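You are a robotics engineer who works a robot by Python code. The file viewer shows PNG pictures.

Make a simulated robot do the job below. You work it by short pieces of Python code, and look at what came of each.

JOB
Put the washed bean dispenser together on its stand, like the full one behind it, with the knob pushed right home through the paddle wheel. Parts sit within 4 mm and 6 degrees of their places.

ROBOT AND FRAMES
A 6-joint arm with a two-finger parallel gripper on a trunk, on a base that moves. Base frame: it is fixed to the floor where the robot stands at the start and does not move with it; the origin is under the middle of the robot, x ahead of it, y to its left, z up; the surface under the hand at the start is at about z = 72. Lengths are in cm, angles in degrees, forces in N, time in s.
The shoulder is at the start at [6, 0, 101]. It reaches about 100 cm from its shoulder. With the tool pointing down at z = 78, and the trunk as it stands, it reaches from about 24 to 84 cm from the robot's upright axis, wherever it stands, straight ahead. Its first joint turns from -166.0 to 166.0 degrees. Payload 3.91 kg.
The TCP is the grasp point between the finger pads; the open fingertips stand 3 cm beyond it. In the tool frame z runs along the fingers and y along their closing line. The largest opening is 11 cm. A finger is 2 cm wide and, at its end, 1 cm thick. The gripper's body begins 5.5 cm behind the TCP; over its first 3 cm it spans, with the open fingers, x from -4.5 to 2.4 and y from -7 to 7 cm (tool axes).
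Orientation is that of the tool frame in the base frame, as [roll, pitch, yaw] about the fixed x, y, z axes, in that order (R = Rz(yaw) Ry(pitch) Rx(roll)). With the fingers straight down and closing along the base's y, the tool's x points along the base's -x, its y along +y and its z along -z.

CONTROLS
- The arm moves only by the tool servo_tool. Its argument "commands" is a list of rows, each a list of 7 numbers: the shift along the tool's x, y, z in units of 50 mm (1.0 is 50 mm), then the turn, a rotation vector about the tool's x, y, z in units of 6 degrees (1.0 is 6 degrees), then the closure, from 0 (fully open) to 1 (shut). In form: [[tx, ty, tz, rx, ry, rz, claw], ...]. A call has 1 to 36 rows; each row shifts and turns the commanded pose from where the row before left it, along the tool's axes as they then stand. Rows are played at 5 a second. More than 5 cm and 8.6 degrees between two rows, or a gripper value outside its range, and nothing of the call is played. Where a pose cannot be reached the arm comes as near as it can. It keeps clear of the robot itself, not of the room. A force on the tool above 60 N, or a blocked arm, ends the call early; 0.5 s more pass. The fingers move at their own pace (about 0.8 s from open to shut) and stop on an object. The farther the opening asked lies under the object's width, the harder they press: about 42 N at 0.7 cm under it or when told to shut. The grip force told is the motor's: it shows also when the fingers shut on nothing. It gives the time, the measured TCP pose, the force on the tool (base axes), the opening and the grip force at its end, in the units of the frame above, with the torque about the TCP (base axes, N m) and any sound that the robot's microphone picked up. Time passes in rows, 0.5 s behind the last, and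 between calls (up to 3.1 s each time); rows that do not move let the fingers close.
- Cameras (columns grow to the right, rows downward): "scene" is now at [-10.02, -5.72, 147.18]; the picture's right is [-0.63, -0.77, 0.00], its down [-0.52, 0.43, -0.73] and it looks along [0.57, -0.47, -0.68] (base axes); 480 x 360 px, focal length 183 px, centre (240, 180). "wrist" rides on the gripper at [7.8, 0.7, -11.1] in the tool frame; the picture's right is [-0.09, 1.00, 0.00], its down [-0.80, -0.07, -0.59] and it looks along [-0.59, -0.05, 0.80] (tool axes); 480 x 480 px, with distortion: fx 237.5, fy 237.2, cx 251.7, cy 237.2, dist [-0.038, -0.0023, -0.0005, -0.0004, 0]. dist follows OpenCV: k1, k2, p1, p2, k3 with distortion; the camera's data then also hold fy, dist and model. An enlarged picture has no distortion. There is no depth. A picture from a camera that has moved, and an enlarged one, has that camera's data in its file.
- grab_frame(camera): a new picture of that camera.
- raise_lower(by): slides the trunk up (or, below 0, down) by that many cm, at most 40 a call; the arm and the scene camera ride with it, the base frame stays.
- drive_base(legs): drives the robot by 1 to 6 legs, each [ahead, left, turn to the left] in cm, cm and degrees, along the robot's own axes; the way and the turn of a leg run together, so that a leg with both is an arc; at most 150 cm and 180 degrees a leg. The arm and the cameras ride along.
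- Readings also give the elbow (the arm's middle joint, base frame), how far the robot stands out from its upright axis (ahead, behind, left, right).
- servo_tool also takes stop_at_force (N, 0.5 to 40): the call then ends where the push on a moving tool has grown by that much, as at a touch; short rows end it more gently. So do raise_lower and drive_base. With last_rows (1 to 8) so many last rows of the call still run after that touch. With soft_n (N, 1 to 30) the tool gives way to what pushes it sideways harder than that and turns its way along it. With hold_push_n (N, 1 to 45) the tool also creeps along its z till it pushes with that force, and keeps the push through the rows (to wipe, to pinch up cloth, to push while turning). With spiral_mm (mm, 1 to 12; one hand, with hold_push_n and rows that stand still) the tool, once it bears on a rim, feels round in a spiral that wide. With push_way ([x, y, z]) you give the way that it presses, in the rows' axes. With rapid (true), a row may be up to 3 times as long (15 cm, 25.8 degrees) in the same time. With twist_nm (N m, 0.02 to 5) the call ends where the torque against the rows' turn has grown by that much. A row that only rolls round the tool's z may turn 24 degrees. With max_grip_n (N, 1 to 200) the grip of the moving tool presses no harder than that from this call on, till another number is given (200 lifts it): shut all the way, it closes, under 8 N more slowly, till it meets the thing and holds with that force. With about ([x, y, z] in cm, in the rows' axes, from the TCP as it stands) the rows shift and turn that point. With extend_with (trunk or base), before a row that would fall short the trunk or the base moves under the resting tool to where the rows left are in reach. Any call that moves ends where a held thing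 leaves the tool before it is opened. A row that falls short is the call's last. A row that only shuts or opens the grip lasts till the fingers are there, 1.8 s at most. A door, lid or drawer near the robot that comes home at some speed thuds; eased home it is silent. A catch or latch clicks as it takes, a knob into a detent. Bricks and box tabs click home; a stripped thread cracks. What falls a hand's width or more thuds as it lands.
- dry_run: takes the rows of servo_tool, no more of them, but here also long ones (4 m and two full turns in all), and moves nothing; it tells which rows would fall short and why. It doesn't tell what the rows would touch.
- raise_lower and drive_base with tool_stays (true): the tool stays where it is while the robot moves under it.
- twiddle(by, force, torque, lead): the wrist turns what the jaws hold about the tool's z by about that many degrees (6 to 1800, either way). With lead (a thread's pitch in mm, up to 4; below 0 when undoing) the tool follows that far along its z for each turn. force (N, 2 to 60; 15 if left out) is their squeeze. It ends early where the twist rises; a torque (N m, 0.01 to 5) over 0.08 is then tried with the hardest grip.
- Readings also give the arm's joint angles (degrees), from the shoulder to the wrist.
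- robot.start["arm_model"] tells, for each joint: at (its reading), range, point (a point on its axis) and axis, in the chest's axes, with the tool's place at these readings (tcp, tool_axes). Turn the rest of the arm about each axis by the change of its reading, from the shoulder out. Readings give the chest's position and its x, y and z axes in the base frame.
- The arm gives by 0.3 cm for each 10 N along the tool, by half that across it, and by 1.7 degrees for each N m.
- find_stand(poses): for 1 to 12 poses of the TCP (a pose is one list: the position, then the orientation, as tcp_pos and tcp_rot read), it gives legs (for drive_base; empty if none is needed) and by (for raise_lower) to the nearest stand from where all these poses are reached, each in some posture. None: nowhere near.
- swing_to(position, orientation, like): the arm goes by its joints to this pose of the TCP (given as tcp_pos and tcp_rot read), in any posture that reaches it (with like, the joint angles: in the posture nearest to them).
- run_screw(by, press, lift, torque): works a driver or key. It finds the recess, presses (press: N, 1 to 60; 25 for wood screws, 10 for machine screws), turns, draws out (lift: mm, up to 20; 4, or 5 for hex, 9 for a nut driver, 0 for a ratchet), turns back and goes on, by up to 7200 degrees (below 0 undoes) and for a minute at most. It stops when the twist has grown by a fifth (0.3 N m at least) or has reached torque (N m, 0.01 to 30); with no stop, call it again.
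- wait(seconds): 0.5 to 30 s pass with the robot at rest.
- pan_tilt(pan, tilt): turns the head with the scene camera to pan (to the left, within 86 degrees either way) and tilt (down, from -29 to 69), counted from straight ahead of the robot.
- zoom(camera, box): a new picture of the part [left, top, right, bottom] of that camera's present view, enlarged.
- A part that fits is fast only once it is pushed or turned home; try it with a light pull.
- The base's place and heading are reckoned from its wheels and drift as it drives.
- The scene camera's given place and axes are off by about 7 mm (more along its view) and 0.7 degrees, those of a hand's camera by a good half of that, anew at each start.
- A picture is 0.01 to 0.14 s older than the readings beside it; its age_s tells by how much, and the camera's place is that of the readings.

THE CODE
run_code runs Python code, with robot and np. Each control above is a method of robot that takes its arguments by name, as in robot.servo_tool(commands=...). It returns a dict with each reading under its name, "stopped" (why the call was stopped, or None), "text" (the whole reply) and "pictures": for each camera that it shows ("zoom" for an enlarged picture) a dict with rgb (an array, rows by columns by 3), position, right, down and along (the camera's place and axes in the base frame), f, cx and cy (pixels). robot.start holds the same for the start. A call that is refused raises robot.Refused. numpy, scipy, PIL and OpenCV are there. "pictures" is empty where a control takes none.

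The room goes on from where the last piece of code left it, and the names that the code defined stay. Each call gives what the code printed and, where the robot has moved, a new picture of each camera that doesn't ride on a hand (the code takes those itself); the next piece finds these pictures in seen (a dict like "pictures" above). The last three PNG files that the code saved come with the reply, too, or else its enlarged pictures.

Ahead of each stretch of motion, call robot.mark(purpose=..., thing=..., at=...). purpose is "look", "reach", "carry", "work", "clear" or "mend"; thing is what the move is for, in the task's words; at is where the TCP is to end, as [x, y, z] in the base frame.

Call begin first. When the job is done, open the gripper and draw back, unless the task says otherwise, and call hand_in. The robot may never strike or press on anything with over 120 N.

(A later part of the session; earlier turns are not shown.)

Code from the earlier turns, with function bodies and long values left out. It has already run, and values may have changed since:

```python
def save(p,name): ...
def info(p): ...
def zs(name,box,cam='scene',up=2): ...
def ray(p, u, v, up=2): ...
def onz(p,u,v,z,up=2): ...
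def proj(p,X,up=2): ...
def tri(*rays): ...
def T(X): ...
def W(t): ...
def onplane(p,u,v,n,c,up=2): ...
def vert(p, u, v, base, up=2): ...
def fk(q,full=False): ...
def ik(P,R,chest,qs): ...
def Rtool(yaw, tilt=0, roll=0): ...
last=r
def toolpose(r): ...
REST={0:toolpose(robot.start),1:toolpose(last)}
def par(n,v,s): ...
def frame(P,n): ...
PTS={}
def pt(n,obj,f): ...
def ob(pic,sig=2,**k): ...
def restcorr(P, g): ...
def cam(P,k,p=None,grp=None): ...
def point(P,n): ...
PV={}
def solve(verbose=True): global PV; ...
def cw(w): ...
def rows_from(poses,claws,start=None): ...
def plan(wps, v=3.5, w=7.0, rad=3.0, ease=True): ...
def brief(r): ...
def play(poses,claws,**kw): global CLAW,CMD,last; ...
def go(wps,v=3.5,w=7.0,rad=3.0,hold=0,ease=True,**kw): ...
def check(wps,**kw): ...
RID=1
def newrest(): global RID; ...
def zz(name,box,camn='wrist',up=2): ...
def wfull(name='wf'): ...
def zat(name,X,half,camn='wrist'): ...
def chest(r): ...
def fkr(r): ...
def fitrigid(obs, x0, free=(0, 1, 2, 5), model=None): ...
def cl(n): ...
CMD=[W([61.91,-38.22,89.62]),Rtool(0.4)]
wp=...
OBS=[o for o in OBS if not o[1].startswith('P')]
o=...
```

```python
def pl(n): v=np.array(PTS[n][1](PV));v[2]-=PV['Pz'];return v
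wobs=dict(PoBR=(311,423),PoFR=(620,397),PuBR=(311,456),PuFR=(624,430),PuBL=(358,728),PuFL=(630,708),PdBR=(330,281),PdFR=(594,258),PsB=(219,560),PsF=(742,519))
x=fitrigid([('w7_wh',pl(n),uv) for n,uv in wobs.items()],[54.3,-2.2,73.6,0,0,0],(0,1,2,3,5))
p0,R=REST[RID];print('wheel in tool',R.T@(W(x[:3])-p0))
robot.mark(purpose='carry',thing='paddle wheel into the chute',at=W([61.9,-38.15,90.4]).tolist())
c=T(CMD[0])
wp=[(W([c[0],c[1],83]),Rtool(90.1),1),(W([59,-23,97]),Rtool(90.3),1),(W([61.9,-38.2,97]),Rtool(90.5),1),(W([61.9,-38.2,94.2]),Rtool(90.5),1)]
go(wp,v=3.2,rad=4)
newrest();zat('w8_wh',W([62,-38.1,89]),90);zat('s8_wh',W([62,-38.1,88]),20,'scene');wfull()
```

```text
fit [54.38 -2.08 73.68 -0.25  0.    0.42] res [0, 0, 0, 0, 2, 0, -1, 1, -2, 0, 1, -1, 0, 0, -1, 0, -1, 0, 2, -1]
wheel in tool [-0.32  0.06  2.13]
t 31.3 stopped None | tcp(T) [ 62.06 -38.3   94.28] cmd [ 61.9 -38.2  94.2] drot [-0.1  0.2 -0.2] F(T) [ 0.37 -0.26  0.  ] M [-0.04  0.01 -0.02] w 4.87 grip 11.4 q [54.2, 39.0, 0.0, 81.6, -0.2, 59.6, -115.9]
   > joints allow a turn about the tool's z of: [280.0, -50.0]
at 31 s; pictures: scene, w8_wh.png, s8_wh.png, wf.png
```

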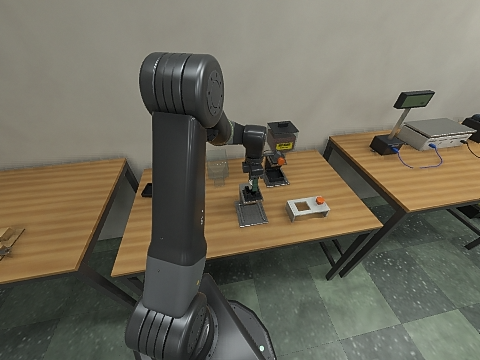

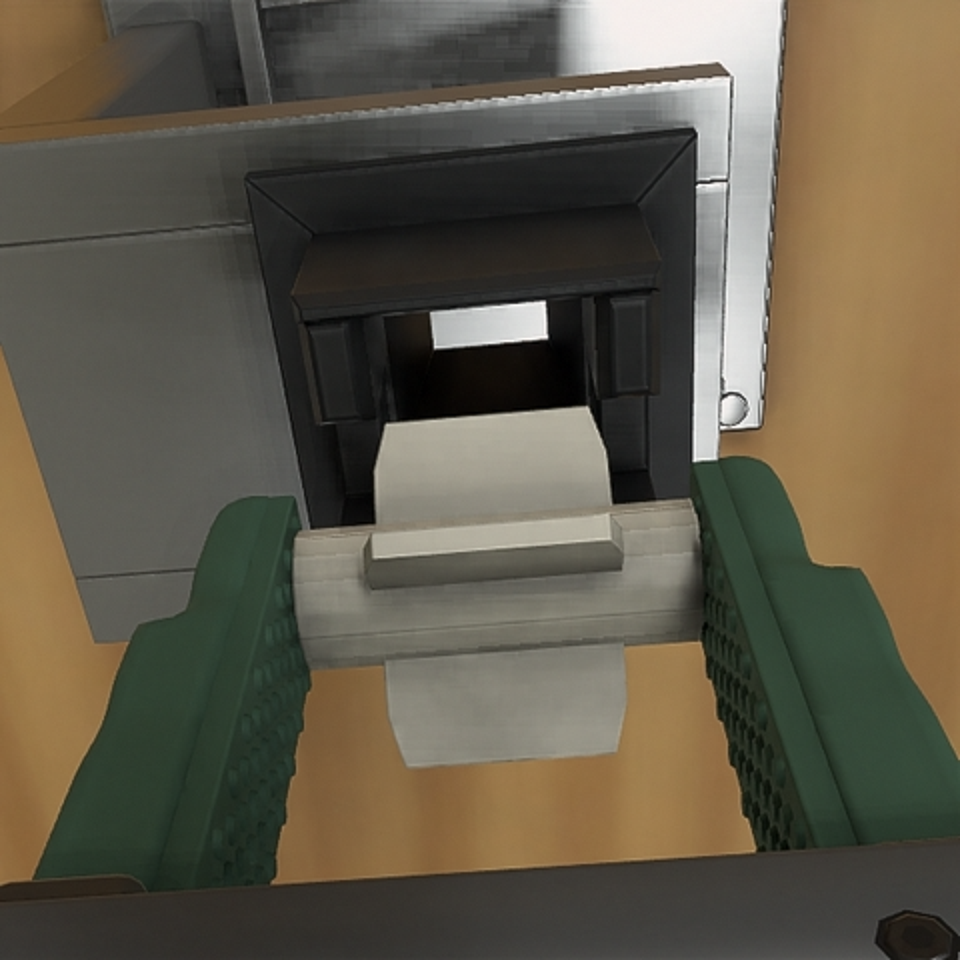

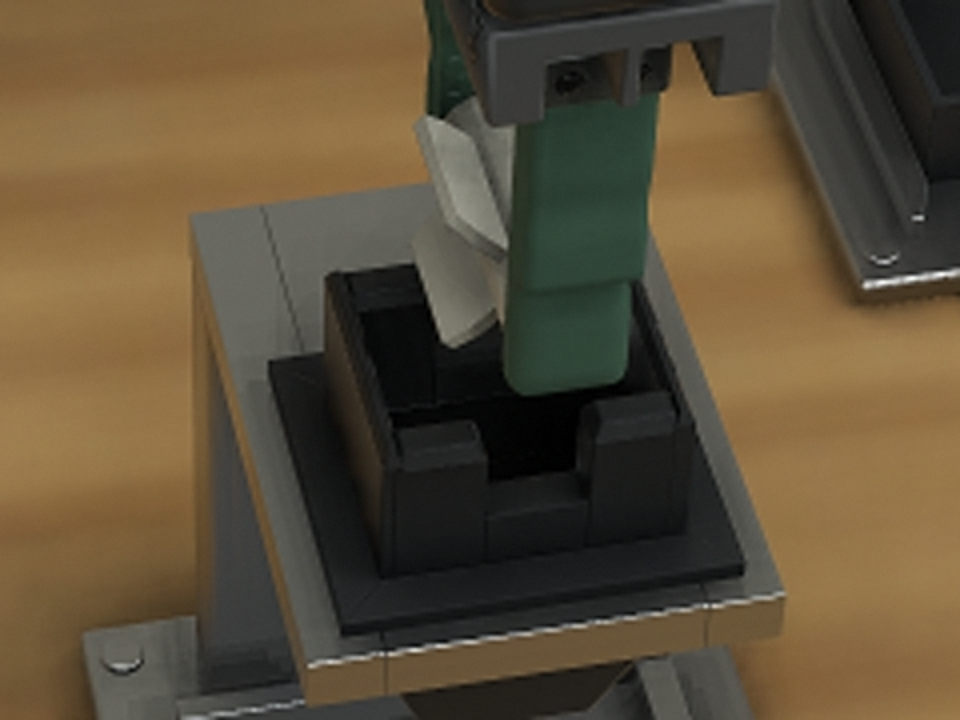

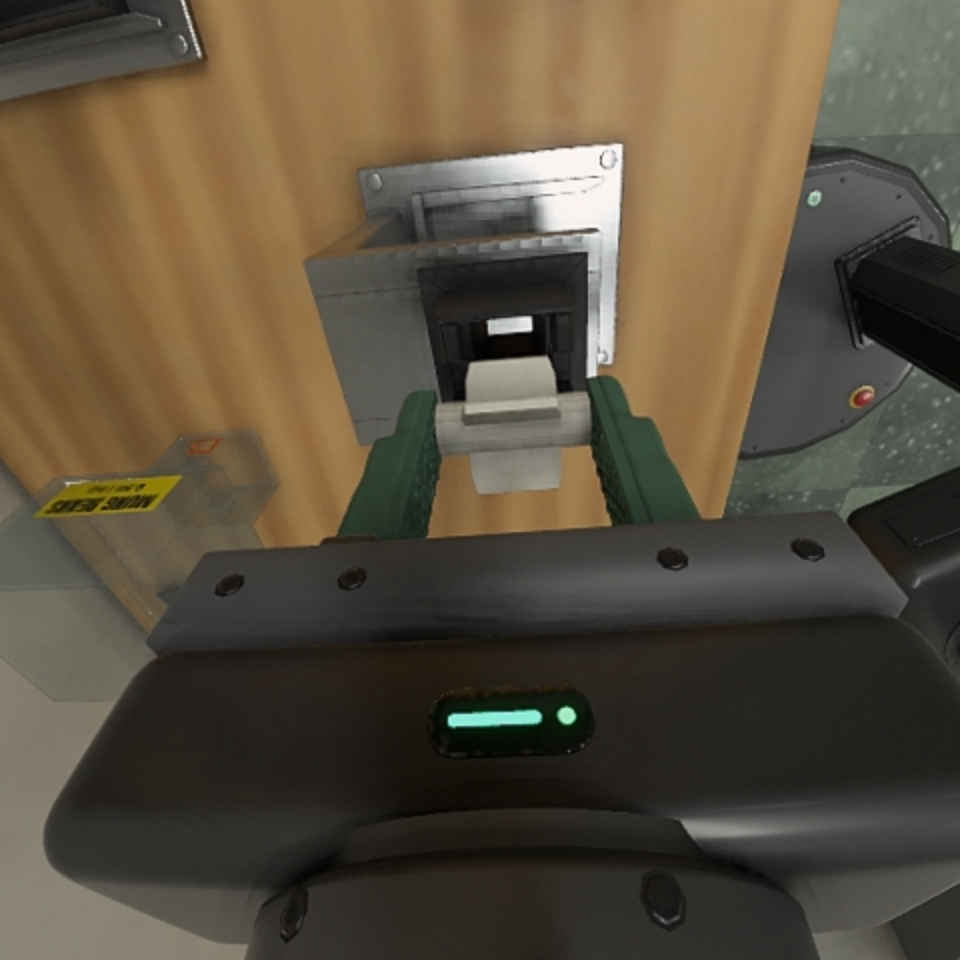

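```python
zz('w8_hop',[0,200,160,360]);zz('w8_hop2',[70,195,150,275])
ob('w8_wh',StFR=(731,76),SsFL=(733,409),StBL=(95,642),SbFL=(762,429),sig=2.5)
ob('s8_wh',StFL=(306,665),StFR=(785,595),StBL=(189,215),SsBL=(123,657),SbBL=(82,632),sig=3)
solve(False);print({k:round(float(v),2) for k,v in PV.items() if k.startswith(('nw8','S_','w'))})
o=[('w8_wh',cl(n),uv) for n,uv in dict(CfFR=(696,133),CfBR=(246,180),CwFR=(639,204),CwBR=(312,235),CtFR=(661,260),CtBR=(292,293)).items()]
o2=[('s8_wh',cl(n),uv) for n,uv in dict(CfFL=(342,626),CfFR=(745,566),CfBL=(267,362),CwFL=(382,577),CwFR=(686,532),CsFL=(486,517),CsFR=(587,502)).items()]
fitrigid(o,[62,-38,86,0,0,0],(0,1,2,5));xc=fitrigid(o+o2,[62,-38,86,0,0,0],(0,1,2,5))
wobs=dict(PoBR=(372,534),PoFR=(610,513),PuBR=(372,560),PuFR=(613,539),PuBL=(408,767),PuFL=(618,752),PdBR=(385,423),PdFR=(590,406),PsB=(300,638),PsF=(701,606))
o=[('w8_wh',pl(n),uv) for n,uv in wobs.items()]
x=fitrigid(o,[62,-38,92,0,0,0],(0,1,2,3,5))
x=fitrigid(o+[('s8_wh',pl('PoBL'),(414,122)),('s8_wh',pl('PuBL'),(424,115)),('s8_wh',pl('PdFL'),(443,341)),('s8_wh',pl('PdBL'),(411,243))],[62,-38,92,0,0,0],(0,1,2,3,5))
```

```text
{'wt0': -0.2, 'wr0': 0.19, 'wt1': 0.2, 'wr1': -0.18, 'wt2': -0.14, 'wr2': -0.05, 'S_a': 61.98, 'S_b': -38.14, 'S_y': 0.16, 'nw8_0': 0.06, 'nw8_1': 0.04, 'nw8_2': -0.0, 'nw8_3': 0.02, 'nw8_4': -0.04, 'nw8_5': 0.01}
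fit [ 61.89 -38.19  86.02   0.     0.     0.57] res [1, -1, -1, -2, -3, -1, 3, -1, -1, 2, 1, 4]
fit [ 61.88 -38.18  85.99   0.     0.     0.68] res [1, -1, -1, -2, -3, -2, 3, 0, -1, 1, 1, 4, 1, -2, 0, -4, 1, -2, -1, 2, -2, 1, -1, 2, 0, 1]
fit [ 61.85 -38.2   92.21  -0.52   0.     0.54] res [0, 0, 0, 1, 1, -1, -1, 0, -2, 0, 0, 0, 1, 0, -1, -1, 1, 0, 4, 0]
fit [ 61.85 -38.25  92.29  -0.52   0.     0.52] res [-1, -1, 0, 0, 0, -1, 0, 0, -2, 1, 1, 1, 0, -1, -1, -2, -1, 1, 5, 0, -1, 2, 0, -1, 0, 1, -1, -1]
at 31 s; pictures: w8_hop.png, w8_hop2.png
```

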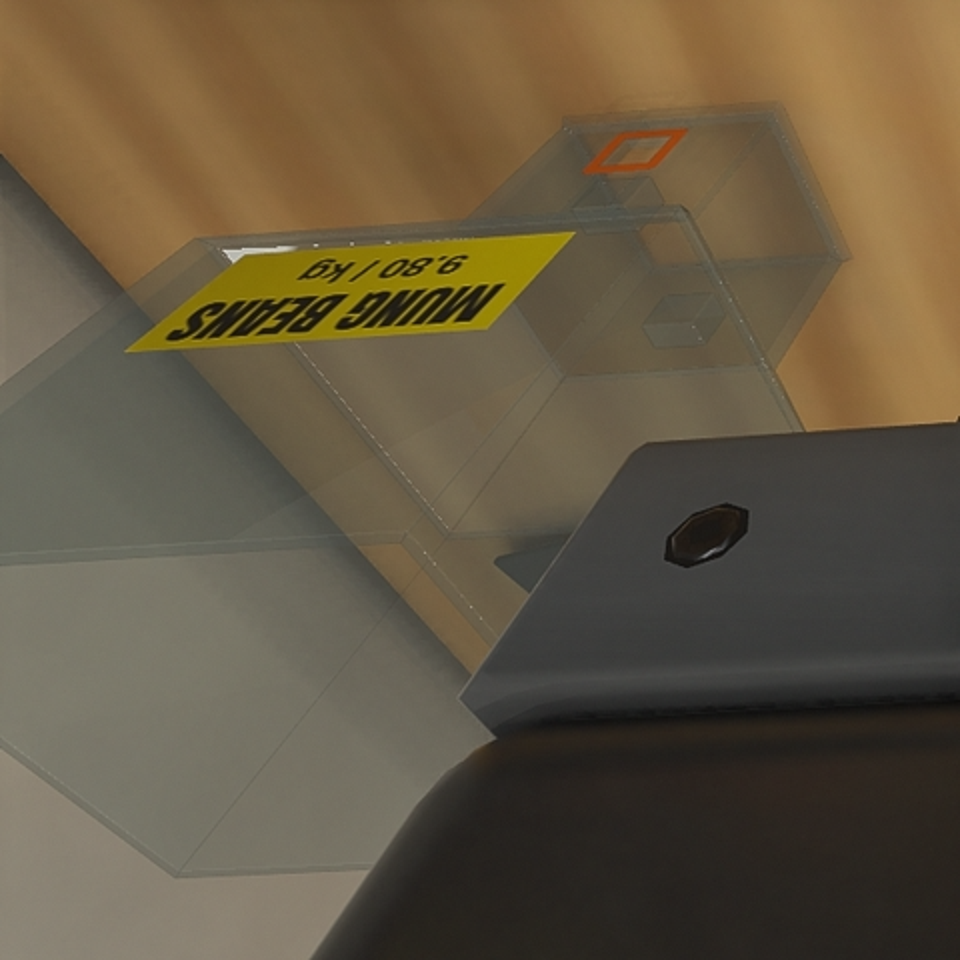

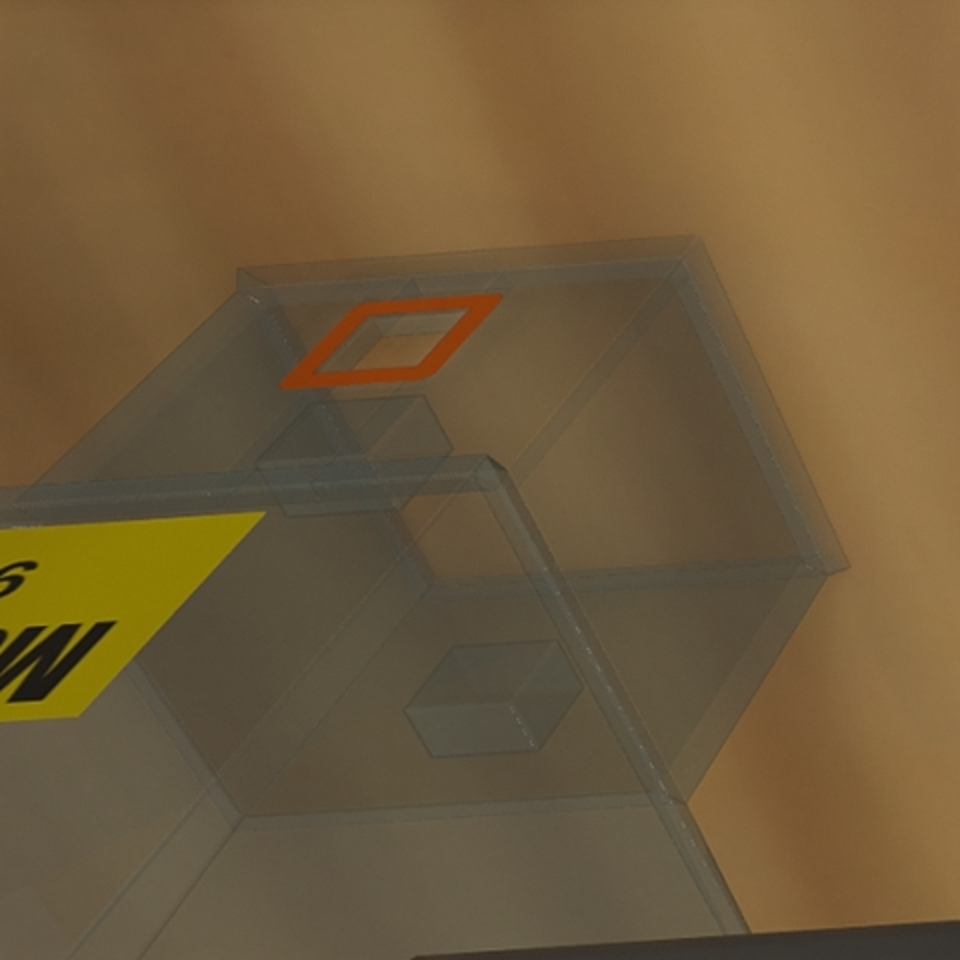

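```python
ps,cs=plan([(W([61.93,-38.16,92.5]),Rtool(90.6),1),(W([61.93,-38.16,89.9]),Rtool(90.6),1)],v=0.6)
r=play(ps,cs,stop_at_force=3)
newrest();zat('w9_wh',W([62,-38.1,88]),80);zat('s9_wh',W([62,-38.1,87]),20,'scene')
```

```text
t 33.4 stopped stopped in row 7: the force on the tool changed by as much as was asked; the commanded pose now lies on the row's line, as far along as the tool got | tcp(T) [ 62.01 -38.36  91.84] cmd [ 62.01 -38.36  91.84] drot [0. 0. 0.] F(T) [0.04 1.61 0.7 ] M [ 0.05 -0.02 -0.03] w 4.87 grip 11.0 q [54.1, 41.3, 0.0, 82.5, -0.2, 56.4, -115.7]
   > joints allow a turn about the tool's z of: [280.0, -50.0]
   > stopped in row 7: the force on the tool changed by as much as was asked; the commanded pose now lies on the row's line, as far along as the tool got
at 33 s; pictures: scene, w9_wh.png, s9_wh.png
```

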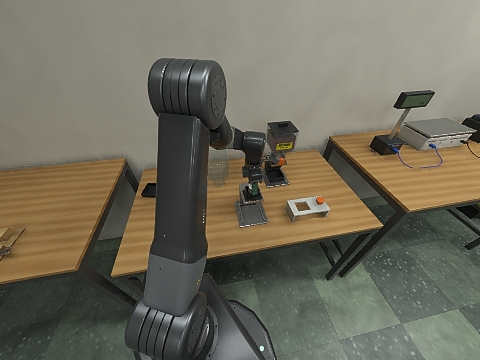

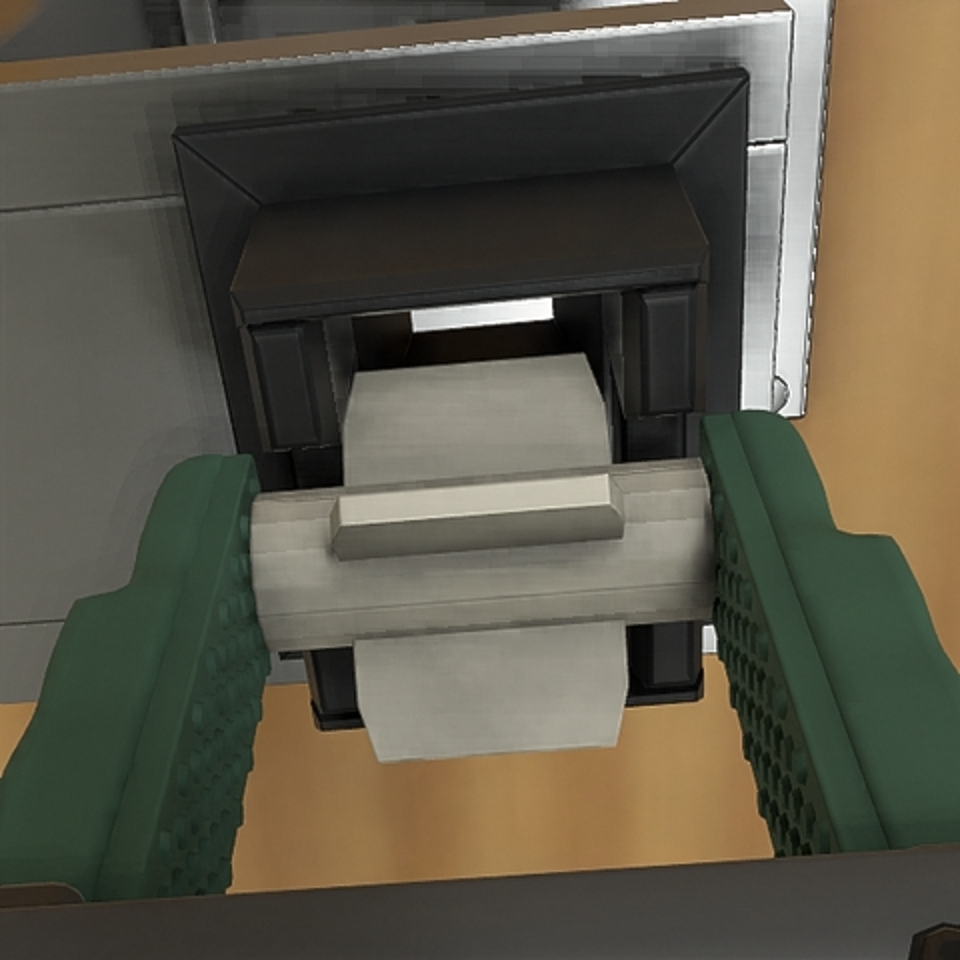

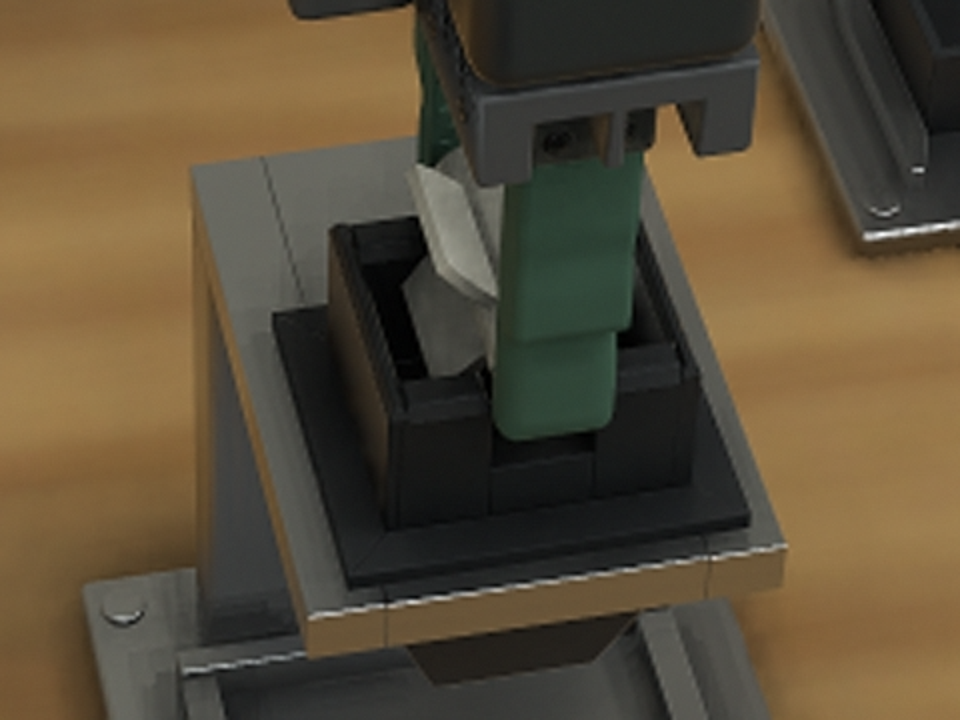

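```python
o=[('w9_wh',cl(n),uv) for n,uv in dict(CfFR=(749,74),CfBR=(174,135),CwFR=(673,164),CwBR=(261,205),CtFR=(710,244),CtBR=(230,291)).items()]
fitrigid(o,[62,-38,86,0,0,0],(0,1,2,5))
wobs=dict(PoBR=(340,497),PoFR=(608,474),PuBR=(340,526),PuFR=(612,503),PuBL=(380,762),PuFL=(615,745),PdBR=(356,372),PdFR=(586,353),PsB=(259,616),PsF=(712,581))
fitrigid([('w9_wh',pl(n),uv) for n,uv in wobs.items()],[62,-38,90,0,0,0],(0,1,2,3,5))
CMD=[W([61.93,-38.16,91.8]),Rtool(90.6)]
ps,cs=plan([(W([61.93,-38.16,90.0]),Rtool(90.6),1)],v=0.4,ease=False)
r=play(ps,cs,stop_at_force=12,max_grip_n=4)
newrest();zat('w10_wh',W([62,-38.1,88]),80);zat('s10_wh',W([62,-38.1,87]),20,'scene')
```

```text
fit [ 61.91 -38.28  86.1    0.     0.     0.79] res [2, -1, -2, -1, -2, -1, 2, -1, -1, 2, 2, 1]
fit [ 62.02 -38.12  89.76  -0.35   0.     0.25] res [-1, 0, 0, 1, 1, 0, -1, 1, -2, -1, 2, -1, 0, 1, -1, 0, 0, -1, 3, -1]
t 34.5 stopped stopped in row 3: the force on the tool changed by as much as was asked; the commanded pose now lies on the row's line, as far along as the tool got | tcp(T) [ 62.02 -38.31  91.85] cmd [ 62.02 -38.31  91.85] drot [0. 0. 0.] F(T) [ 0.74 -0.74 -0.1 ] M [-0.    0.01  0.03] w 4.9 grip 4.7 q [54.0, 41.1, 0.0, 82.8, -0.3, 56.1, -115.9]
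   > joints allow a turn about the tool's z of: [280.0, -50.0]
   > stopped in row 3: the force on the tool changed by as much as was asked; the commanded pose now lies on the row's line, as far along as the tool got
at 34 s; pictures: scene, w10_wh.png, s10_wh.png
```

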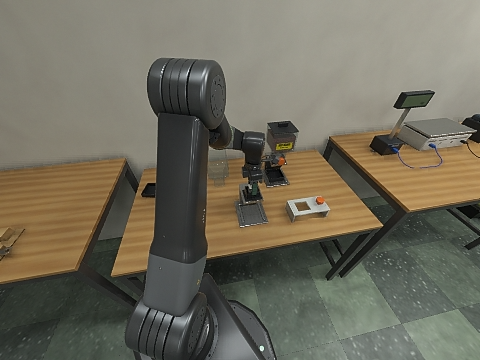

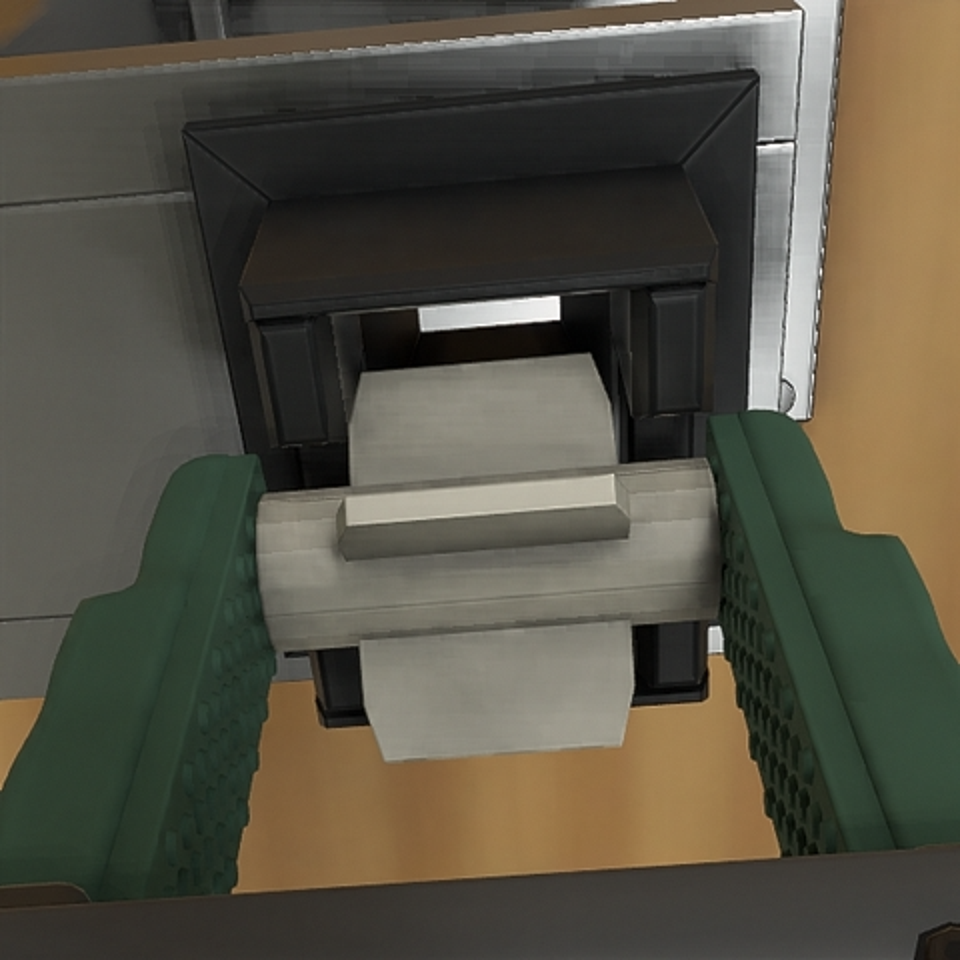

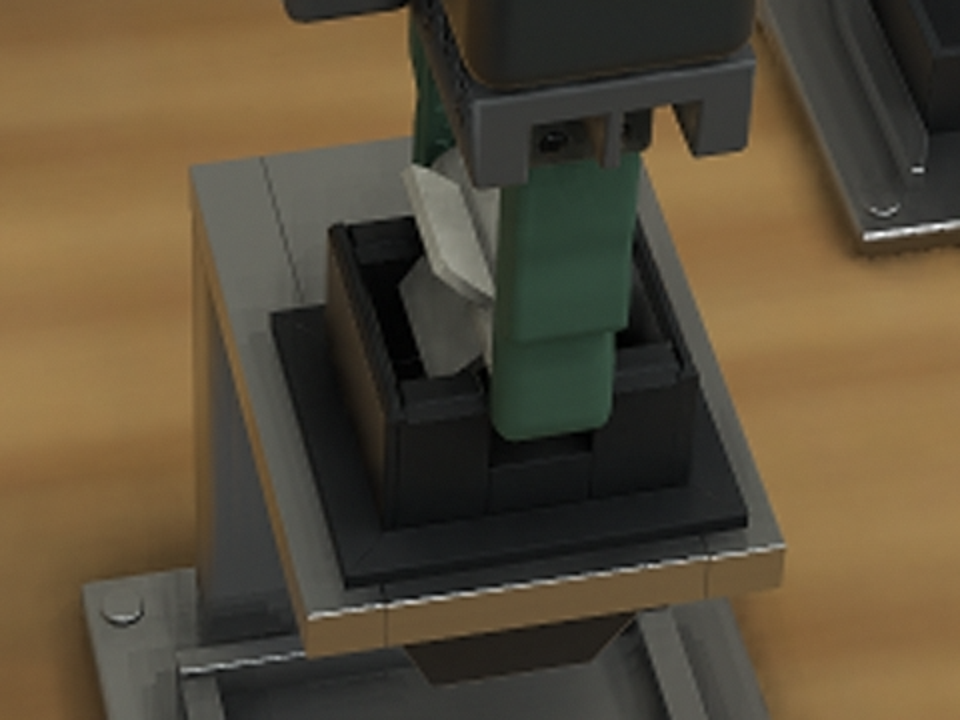

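```python
CMD=[W([61.93,-38.16,91.8]),Rtool(90.6)]
robot.mark(purpose='clear',thing='paddle wheel',at=W([61.9,-38.2,97]).tolist())
r=play([(W([61.93,-38.2,91.8]),Rtool(90.6))],[cw(6.0)],max_grip_n=200)
newrest();zat('w11_wh',W([62,-38.1,88]),80);zat('s11_wh',W([62,-38.1,87]),20,'scene')
```

```text
t 35.3 stopped None | tcp(T) [ 62.03 -38.29  91.79] cmd [ 61.93 -38.2   91.8 ] drot [-0.1  0.1  0.2] F(T) [-0.03 -0.36 -0.9 ] M [-0.   -0.01  0.  ] w 6.01 grip 0.1 q [54.0, 41.2, 0.0, 82.7, -0.3, 56.1, -115.9]
   > joints allow a turn about the tool's z of: [280.0, -50.0]
at 35 s; pictures: scene, w11_wh.png, s11_wh.png
```

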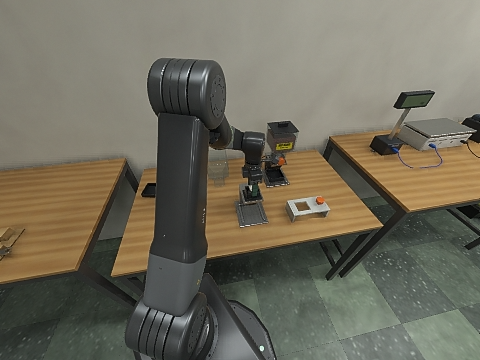

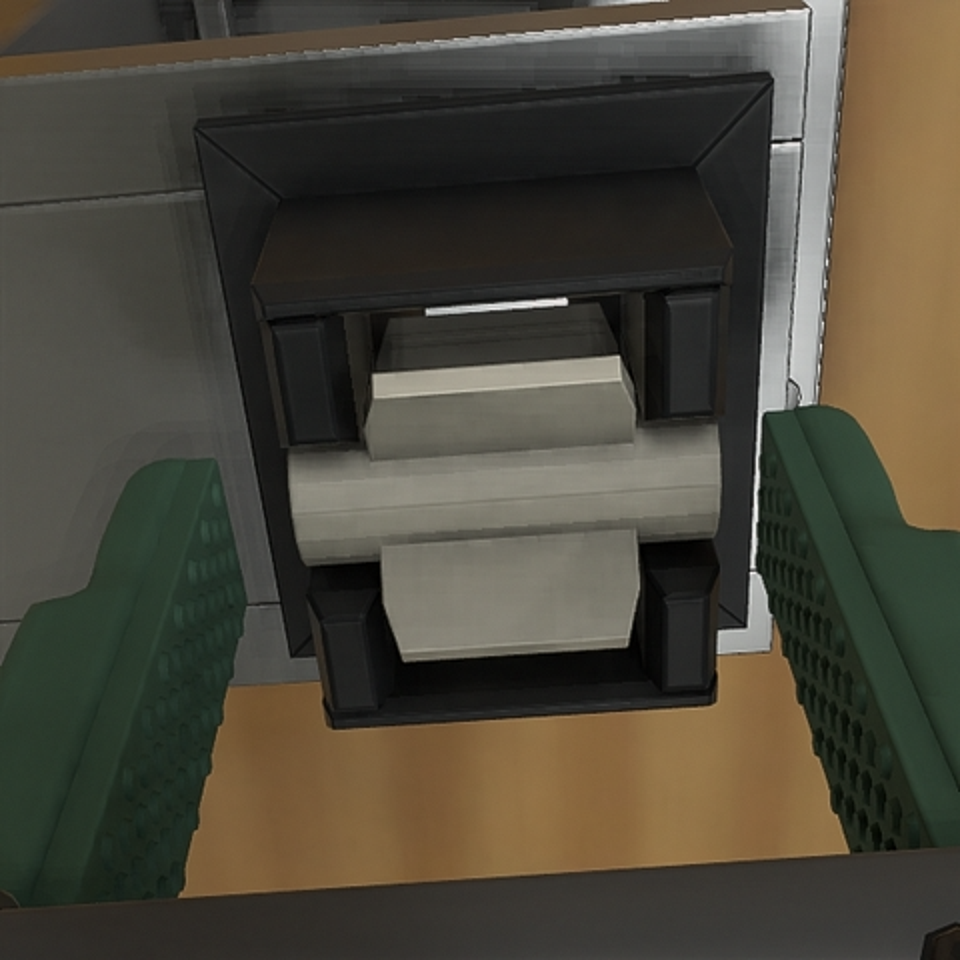

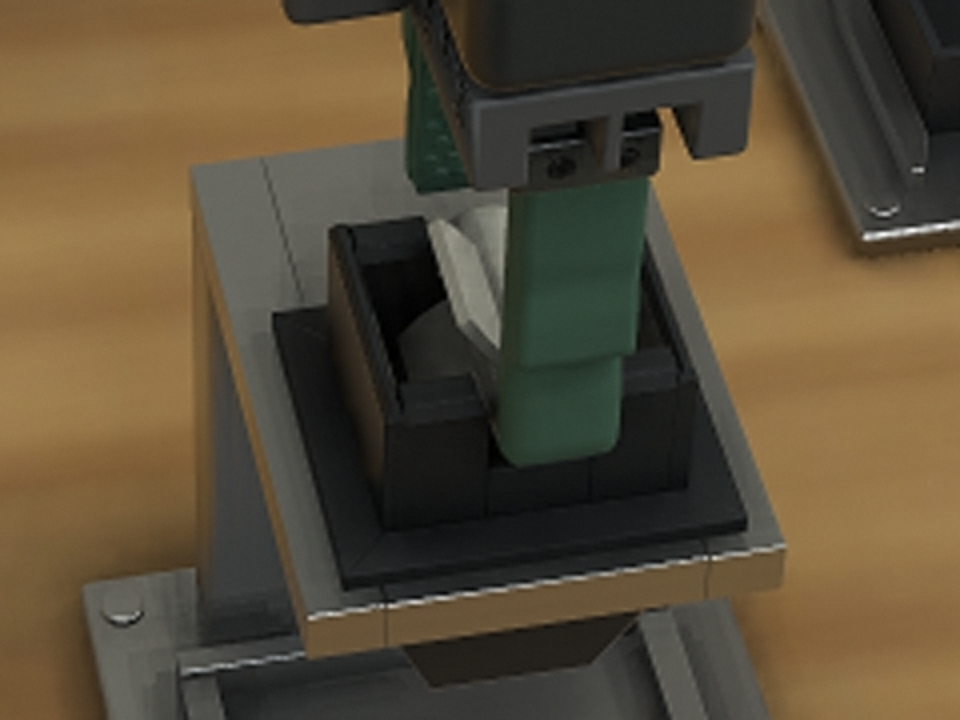

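```python
o=[('w11_wh',cl(n),uv) for n,uv in dict(CfFR=(772,78),CfBR=(194,127),CwFR=(696,167),CwBR=(281,199),CtFR=(734,246),CtBR=(250,285),CfFL=(746,627),CfBL=(290,658)).items()]
o2=[('s11_wh',cl(n),uv) for n,uv in dict(CfFL=(343,581),CfFR=(747,521),CfBL=(272,315),CwFL=(383,531),CwFR=(688,487)).items()]
xc=fitrigid(o+o2,[62,-38,86,0,0,0],(0,1,2,5))
wobs=dict(PoBR=(372,374),PoFR=(618,355),PuBR=(374,398),PuFR=(620,379),PuBL=(402,655),PuFL=(628,641),PsB=(293,511),PsF=(720,480))
xw=fitrigid([('w11_wh',pl(n),uv) for n,uv in wobs.items()]+[('s11_wh',pl('PoBL'),(427,224))],[62,-38,88,0,0,0],(0,1,2,3,5))
ob('w8_hop2',H0FR=(695,236),H0BR=(238,268),H0FL=(849,566),sig=5)
ob('w8_hop',H1BR=(195,238),H1FR=(685,206),H2FR=(403,535),H2BL=(178,877),sig=3)
solve(False);print({k:round(float(v),2) for k,v in PV.items() if k.startswith(('H','z0'))})
ha,hb=PV['H_a']-PV['Ha']+.13,PV['H_b']
robot.mark(purpose='reach',thing='hopper',at=W([ha,hb,89]).tolist())
wp=[(W([61.93,-38.2,98]),Rtool(90.6),cw(6)),(W([ha-.08,hb,98]),Rtool(90.1),cw(3.2)),(W([ha-.08,hb,88.9]),Rtool(90.1),cw(3.2))]
check(wp);go(wp,v=3,rad=3)
newrest();wfull();zat('s12_h',W([85,-25,84]),36,'scene')
```

```text
fit [ 61.75 -38.23  86.02   0.     0.    -0.05] res [2, -1, -2, -1, -3, -2, 0, -1, -2, 2, 1, 1, 2, 2, 0, 1, 1, -1, 1, 0, 1, -1, -1, 4, -1, 4]
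fit [ 61.76 -38.29  88.17   9.9    0.     0.01] res [-1, -1, 2, 0, -3, -1, 2, 0, -3, -1, 2, -2, -3, 3, 1, 4, -1, 6]
{'z0': 71.97, 'H_a': 87.2, 'H_b': -24.79, 'H_y': -0.05, 'Ha': 5.96, 'Hb': 5.46, 'Hz1': 9.14, 'Hz2': 18.93, 'Hna': 3.42, 'Hnb': 3.04}
14 rows every row is in reach
t 38.7 stopped None | tcp(T) [ 81.63 -24.75  88.86] cmd [ 81.29 -24.79  88.9 ] drot [-0.2  0.4  0.1] F(T) [-0.09 -1.3  -0.6 ] M [ 0.02 -0.01  0.02] w 3.21 grip 0.0 q [35.7, 57.6, 0.0, 55.7, -0.3, 66.8, -97.3]
   > joints allow a turn about the tool's z of: [270.0, -70.0]
at 39 s; pictures: scene, wf.png, s12_h.png
```

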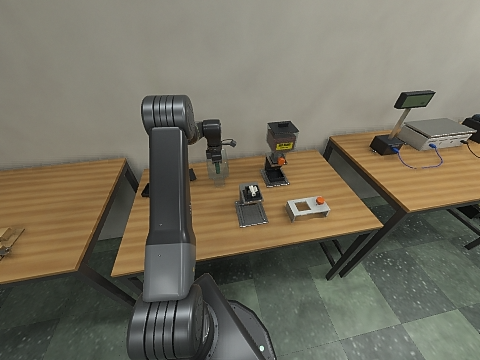

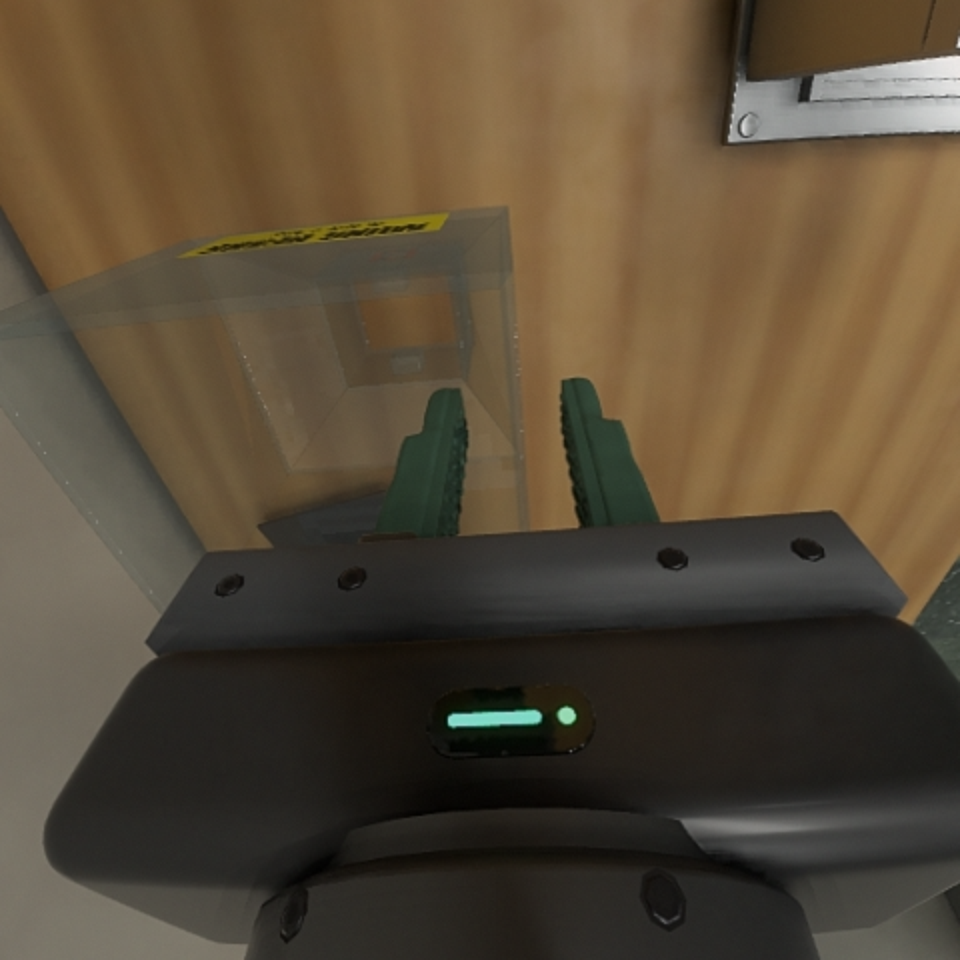

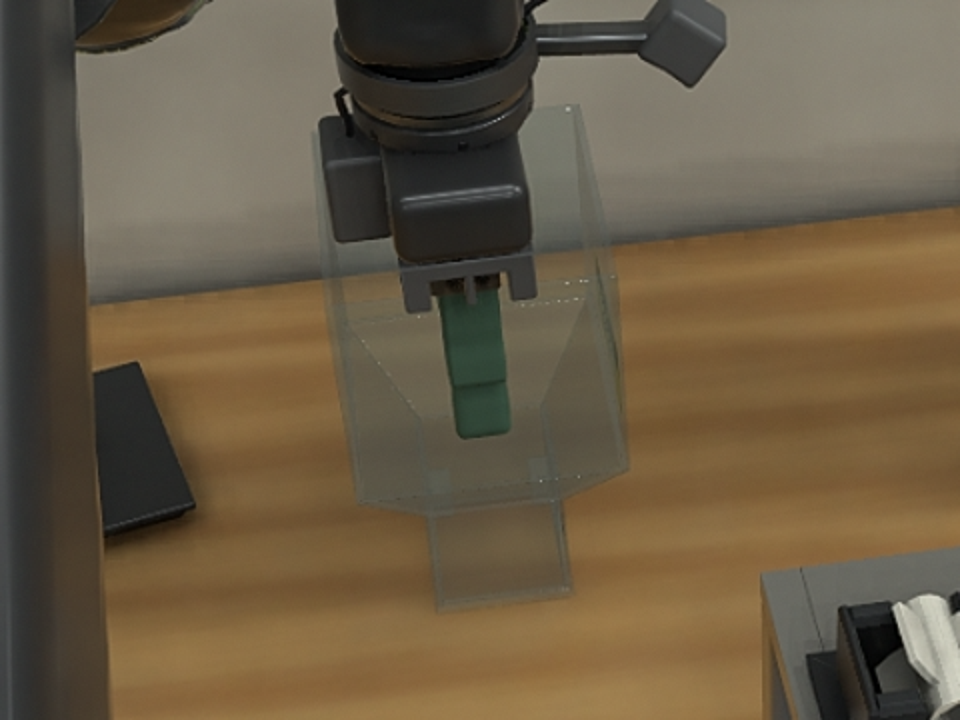

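```python
zat('s12_wh',W([62,-38.1,87]),16,'scene');zz('w12_hop',[100,90,280,270])
r=play([tuple(CMD)],[1.0],max_grip_n=40)
newrest();zz('w13_hop',[100,90,280,270])
```

```text
t 39.7 stopped None | tcp(T) [ 81.65 -24.77  88.81] cmd [ 81.29 -24.79  88.9 ] drot [-0.2  0.4  0.1] F(T) [ 0.11 -0.62 -0.3 ] M [-0.03  0.01 -0.03] w 0.26 grip 42.2 q [35.7, 57.7, 0.0, 55.6, -0.3, 66.9, -97.3]
   > mean force: [-0.29, 0.1, 0.02]
   > joints allow a turn about the tool's z of: [270.0, -70.0]
at 40 s; pictures: scene, s12_wh.png, w12_hop.png, w13_hop.png
```

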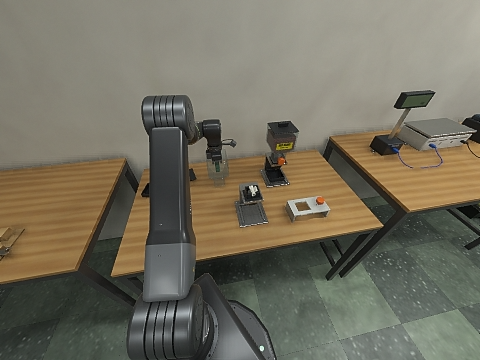

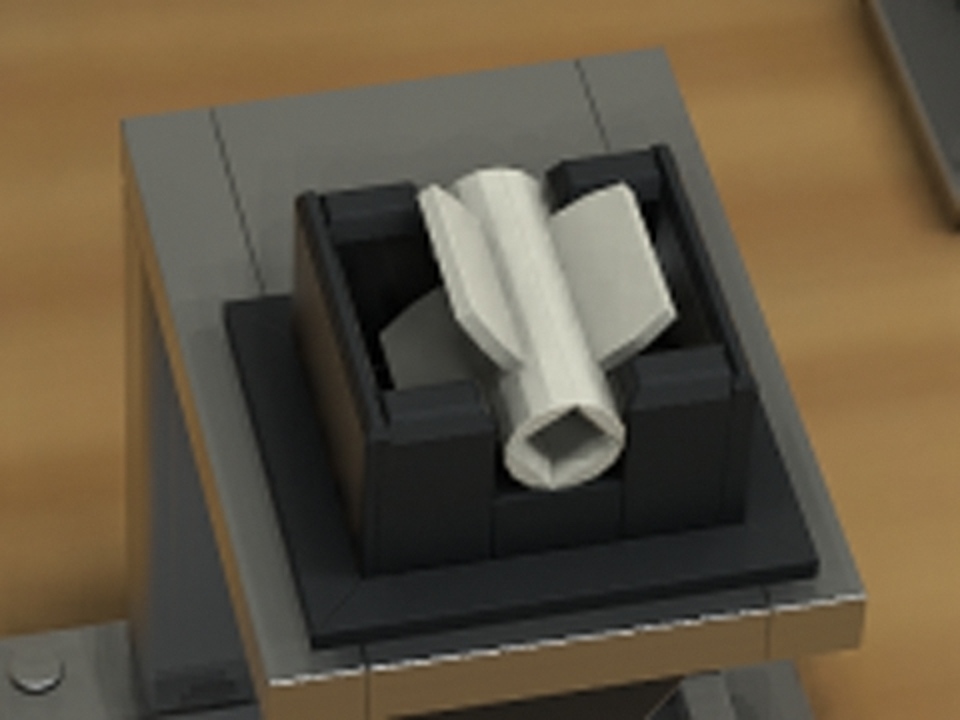

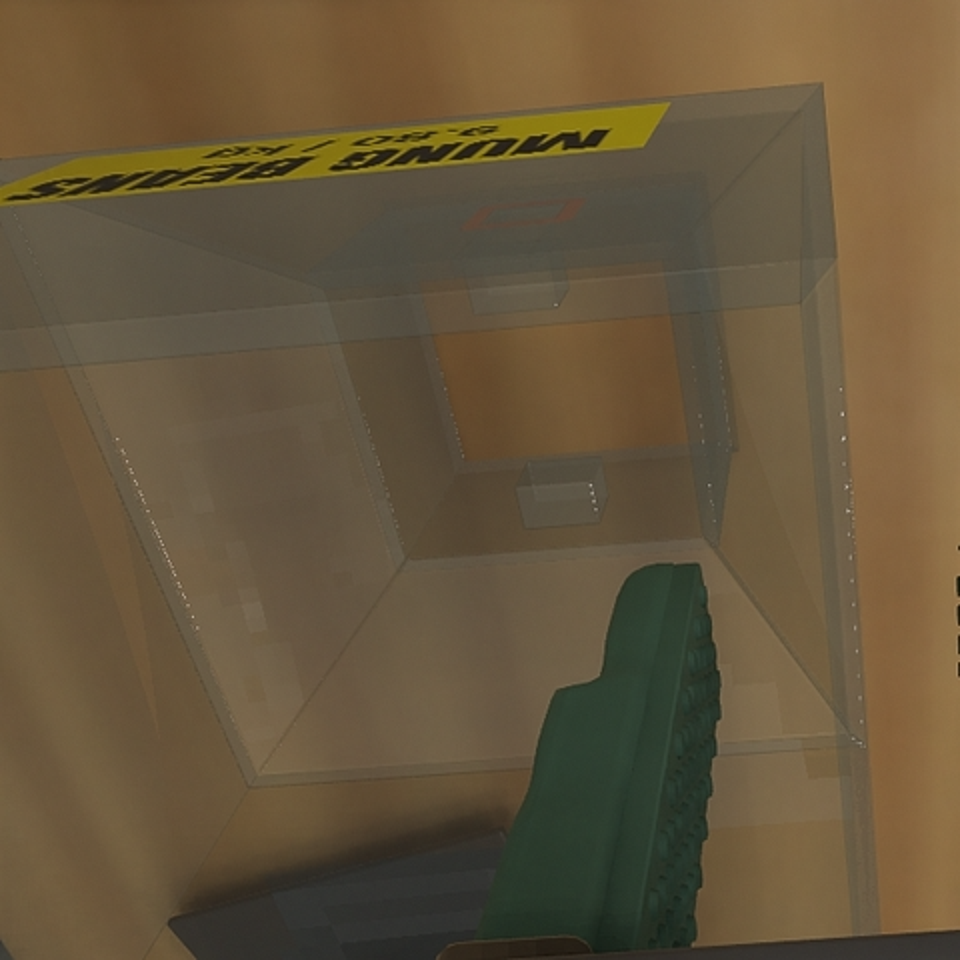

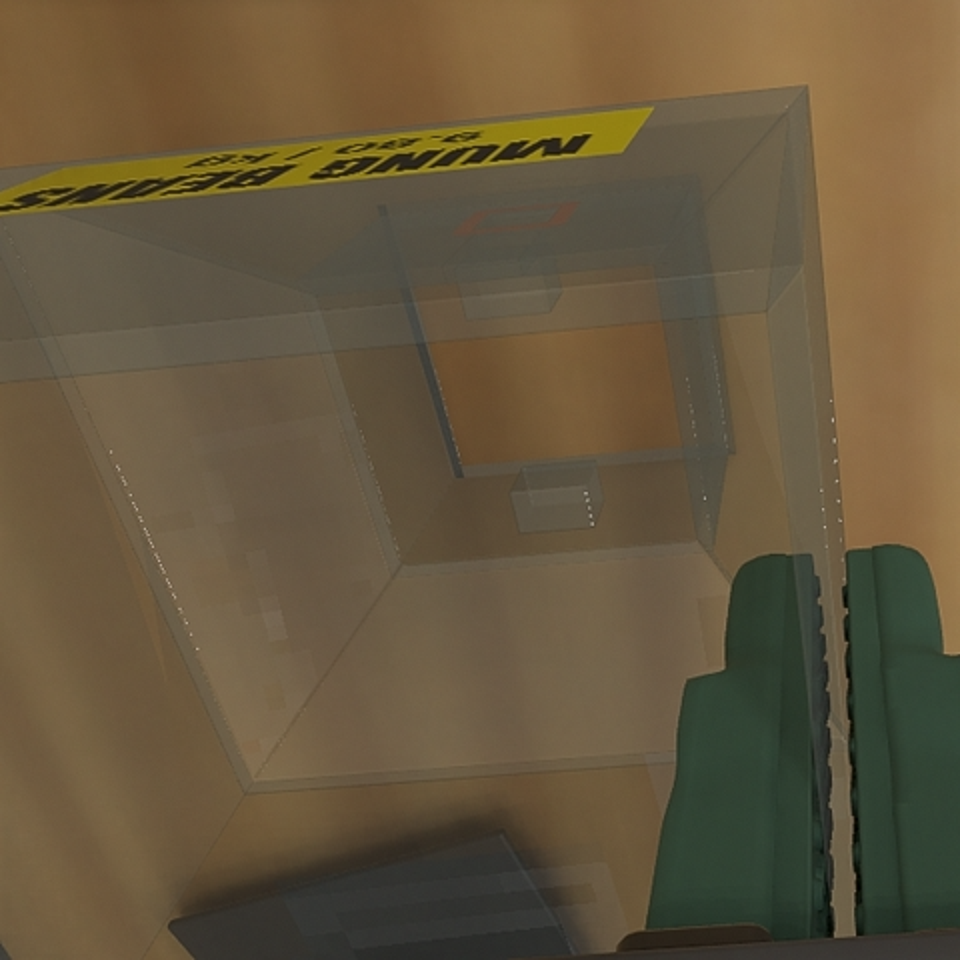

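```python
ob('w12_hop',H1FR=(822,83),H2FR=(836,257),H0FL=(738,450),H0BL=(458,473),H1FL=(866,745),H1BL=(249,787),H0FR=(707,175),sig=3)
ob('s12_h',H0FL=(437,612),H0FR=(574,594),H1FL=(357,503),H1FR=(630,468),H2BR=(579,104),sig=3)
ob('s12_wh',StFL=(267,683),StFR=(866,595),StBL=(121,120),StBR=(663,47),SsBL=(37,668),sig=4)
solve(False);print({k:round(float(v),2) for k,v in PV.items() if k.startswith(('H','z0','nw12'))})
def hl(n): return np.array(PTS[n][1](PV))
x=fitrigid([('w13_hop',hl(n),uv) for n,uv in dict(H1FR=(807,85),H2FR=(803,264),H0FL=(736,452),H0BL=(456,478),H0BR=(378,207),H1BL=(246,794),H0FR=(699,175)).items()],[87.2,-24.8,72,0,0,0],range(6))
p0,R=REST[RID];hin=R.T@(W(x[:3])-p0);print('neck bottom in tool',hin)
o2=[('s12_wh',cl(n),uv) for n,uv in dict(CfFL=(311,640),CfFR=(819,563),CfBL=(222,303),CwFL=(362,578),CwFR=(745,521),CsFL=(494,501),CsFR=(621,482)).items()]
xc=fitrigid(o2,[62,-38,86,0,0,0],(0,1,5))
wo=dict(PuFL=(471,312),PoFL=(456,320),PuBL=(437,183),PoBL=(419,190),PuFR=(674,305),PuBR=(627,182),PhF=(565,446))
xw=fitrigid([('s12_wh',pl(n),uv) for n,uv in wo.items()],[62,-38,88.1,0,0,0],(0,1,3))
Rp=Rtool(0.1);tp=W([61.8,-38.22,90.9])-Rp@hin;print(T(tp))
robot.mark(purpose='carry',thing='hopper onto the chute',at=(tp-[0,0,4.9]).tolist())
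c=T(CMD[0])
wp=[(W([c[0],c[1],94]),Rtool(90.1),1),(W([75,-25,109.5]),Rtool(55),1),(tp+[0,0,1.8],Rp,1),(tp,Rp,1)]
ps,cs=plan(wp,v=2.6,w=6,rad=3)
for p,R in ps: print(T(p+R@hin),end=';')
check(wp,v=2.6,w=6,rad=3)
```

```text
{'z0': 71.95, 'H_a': 87.25, 'H_b': -24.78, 'H_y': -0.1, 'Ha': 5.97, 'Hb': 5.47, 'Hz1': 9.16, 'Hz2': 18.94, 'Hna': 3.42, 'Hnb': 3.02, 'nw12_0': -0.04, 'nw12_1': 0.01, 'nw12_2': -0.01, 'nw12_3': -0.02, 'nw12_4': 0.02, 'nw12_5': 0.01}
fit [ 87.38 -24.76  72.02  -0.02   0.35   0.39] res [1, 0, 0, 0, 0, 1, -2, 0, 1, 0, 1, 0, 0, -1]
neck bottom in tool [-0.05 -5.86 16.75]
fit [ 61.8  -38.19  86.     0.     0.     0.31] res [3, -5, 0, -4, 1, 0, 0, 1, -2, 1, -1, 2, 0, 2]
fit [ 61.92 -38.33  88.1    9.78   0.     0.  ] res [4, -3, 2, 0, -2, 0, 0, 3, -5, 1, -2, -1, 1, 0]
[ 61.74 -32.36 107.65]
[ 87.15 -24.73  73.01];[ 87.15 -24.73  74.86];[ 86.89 -24.75  77.28];[ 86.17 -25.31  79.61];[ 85.17 -25.86  81.9 ];[ 84.13 -26.41  84.19];[ 83.04 -26.95  86.48];[ 81.9  -27.46  88.77];[ 80.7  -28.    90.95];[ 79.3  -28.78  92.32];[ 77.64 -29.86  92.74];[ 75.85 -31.04  92.73];[ 74.03 -32.17  92.73];[ 72.17 -33.26  92.73];[ 70.28 -34.31  92.72];[ 68.37 -35.29  92.72];[ 66.43 -36.23  92.71];[ 64.48 -37.11  92.71];[ 62.53 -37.93  92.7 ];[ 61.8  -38.22  91.76];[ 61.8  -38.22  90.9 ];21 rows every row is in reach
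at 40 s; pictures: scene
```

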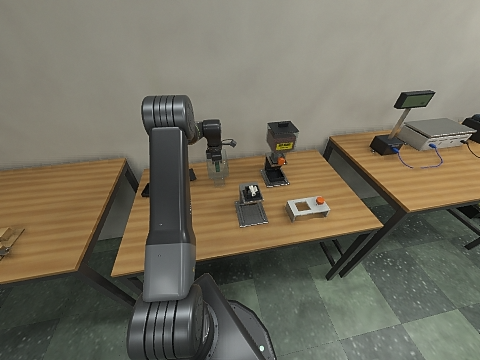

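```python
r=play(ps,cs)
newrest();zz('w14_hop',[100,90,280,270]);zz('w14_n',[150,105,250,205]);zat('s14_n',W([62,-38.1,90]),24,'scene')
```

```text
t 44.3 stopped None | tcp(T) [ 61.77 -32.3  107.64] cmd [ 61.74 -32.36 107.65] drot [ 0.1 -0.1  0. ] F(T) [-0.24 -0.81 -2.3 ] M [ 0.14 -0.03 -0.01] w 0.26 grip 42.1 q [47.9, 26.4, 0.0, 77.6, 0.1, 75.9, -19.5]
   > joints allow a turn about the tool's z of: [190.0, -150.0]
at 44 s; pictures: scene, w14_hop.png, w14_n.png, s14_n.png
```

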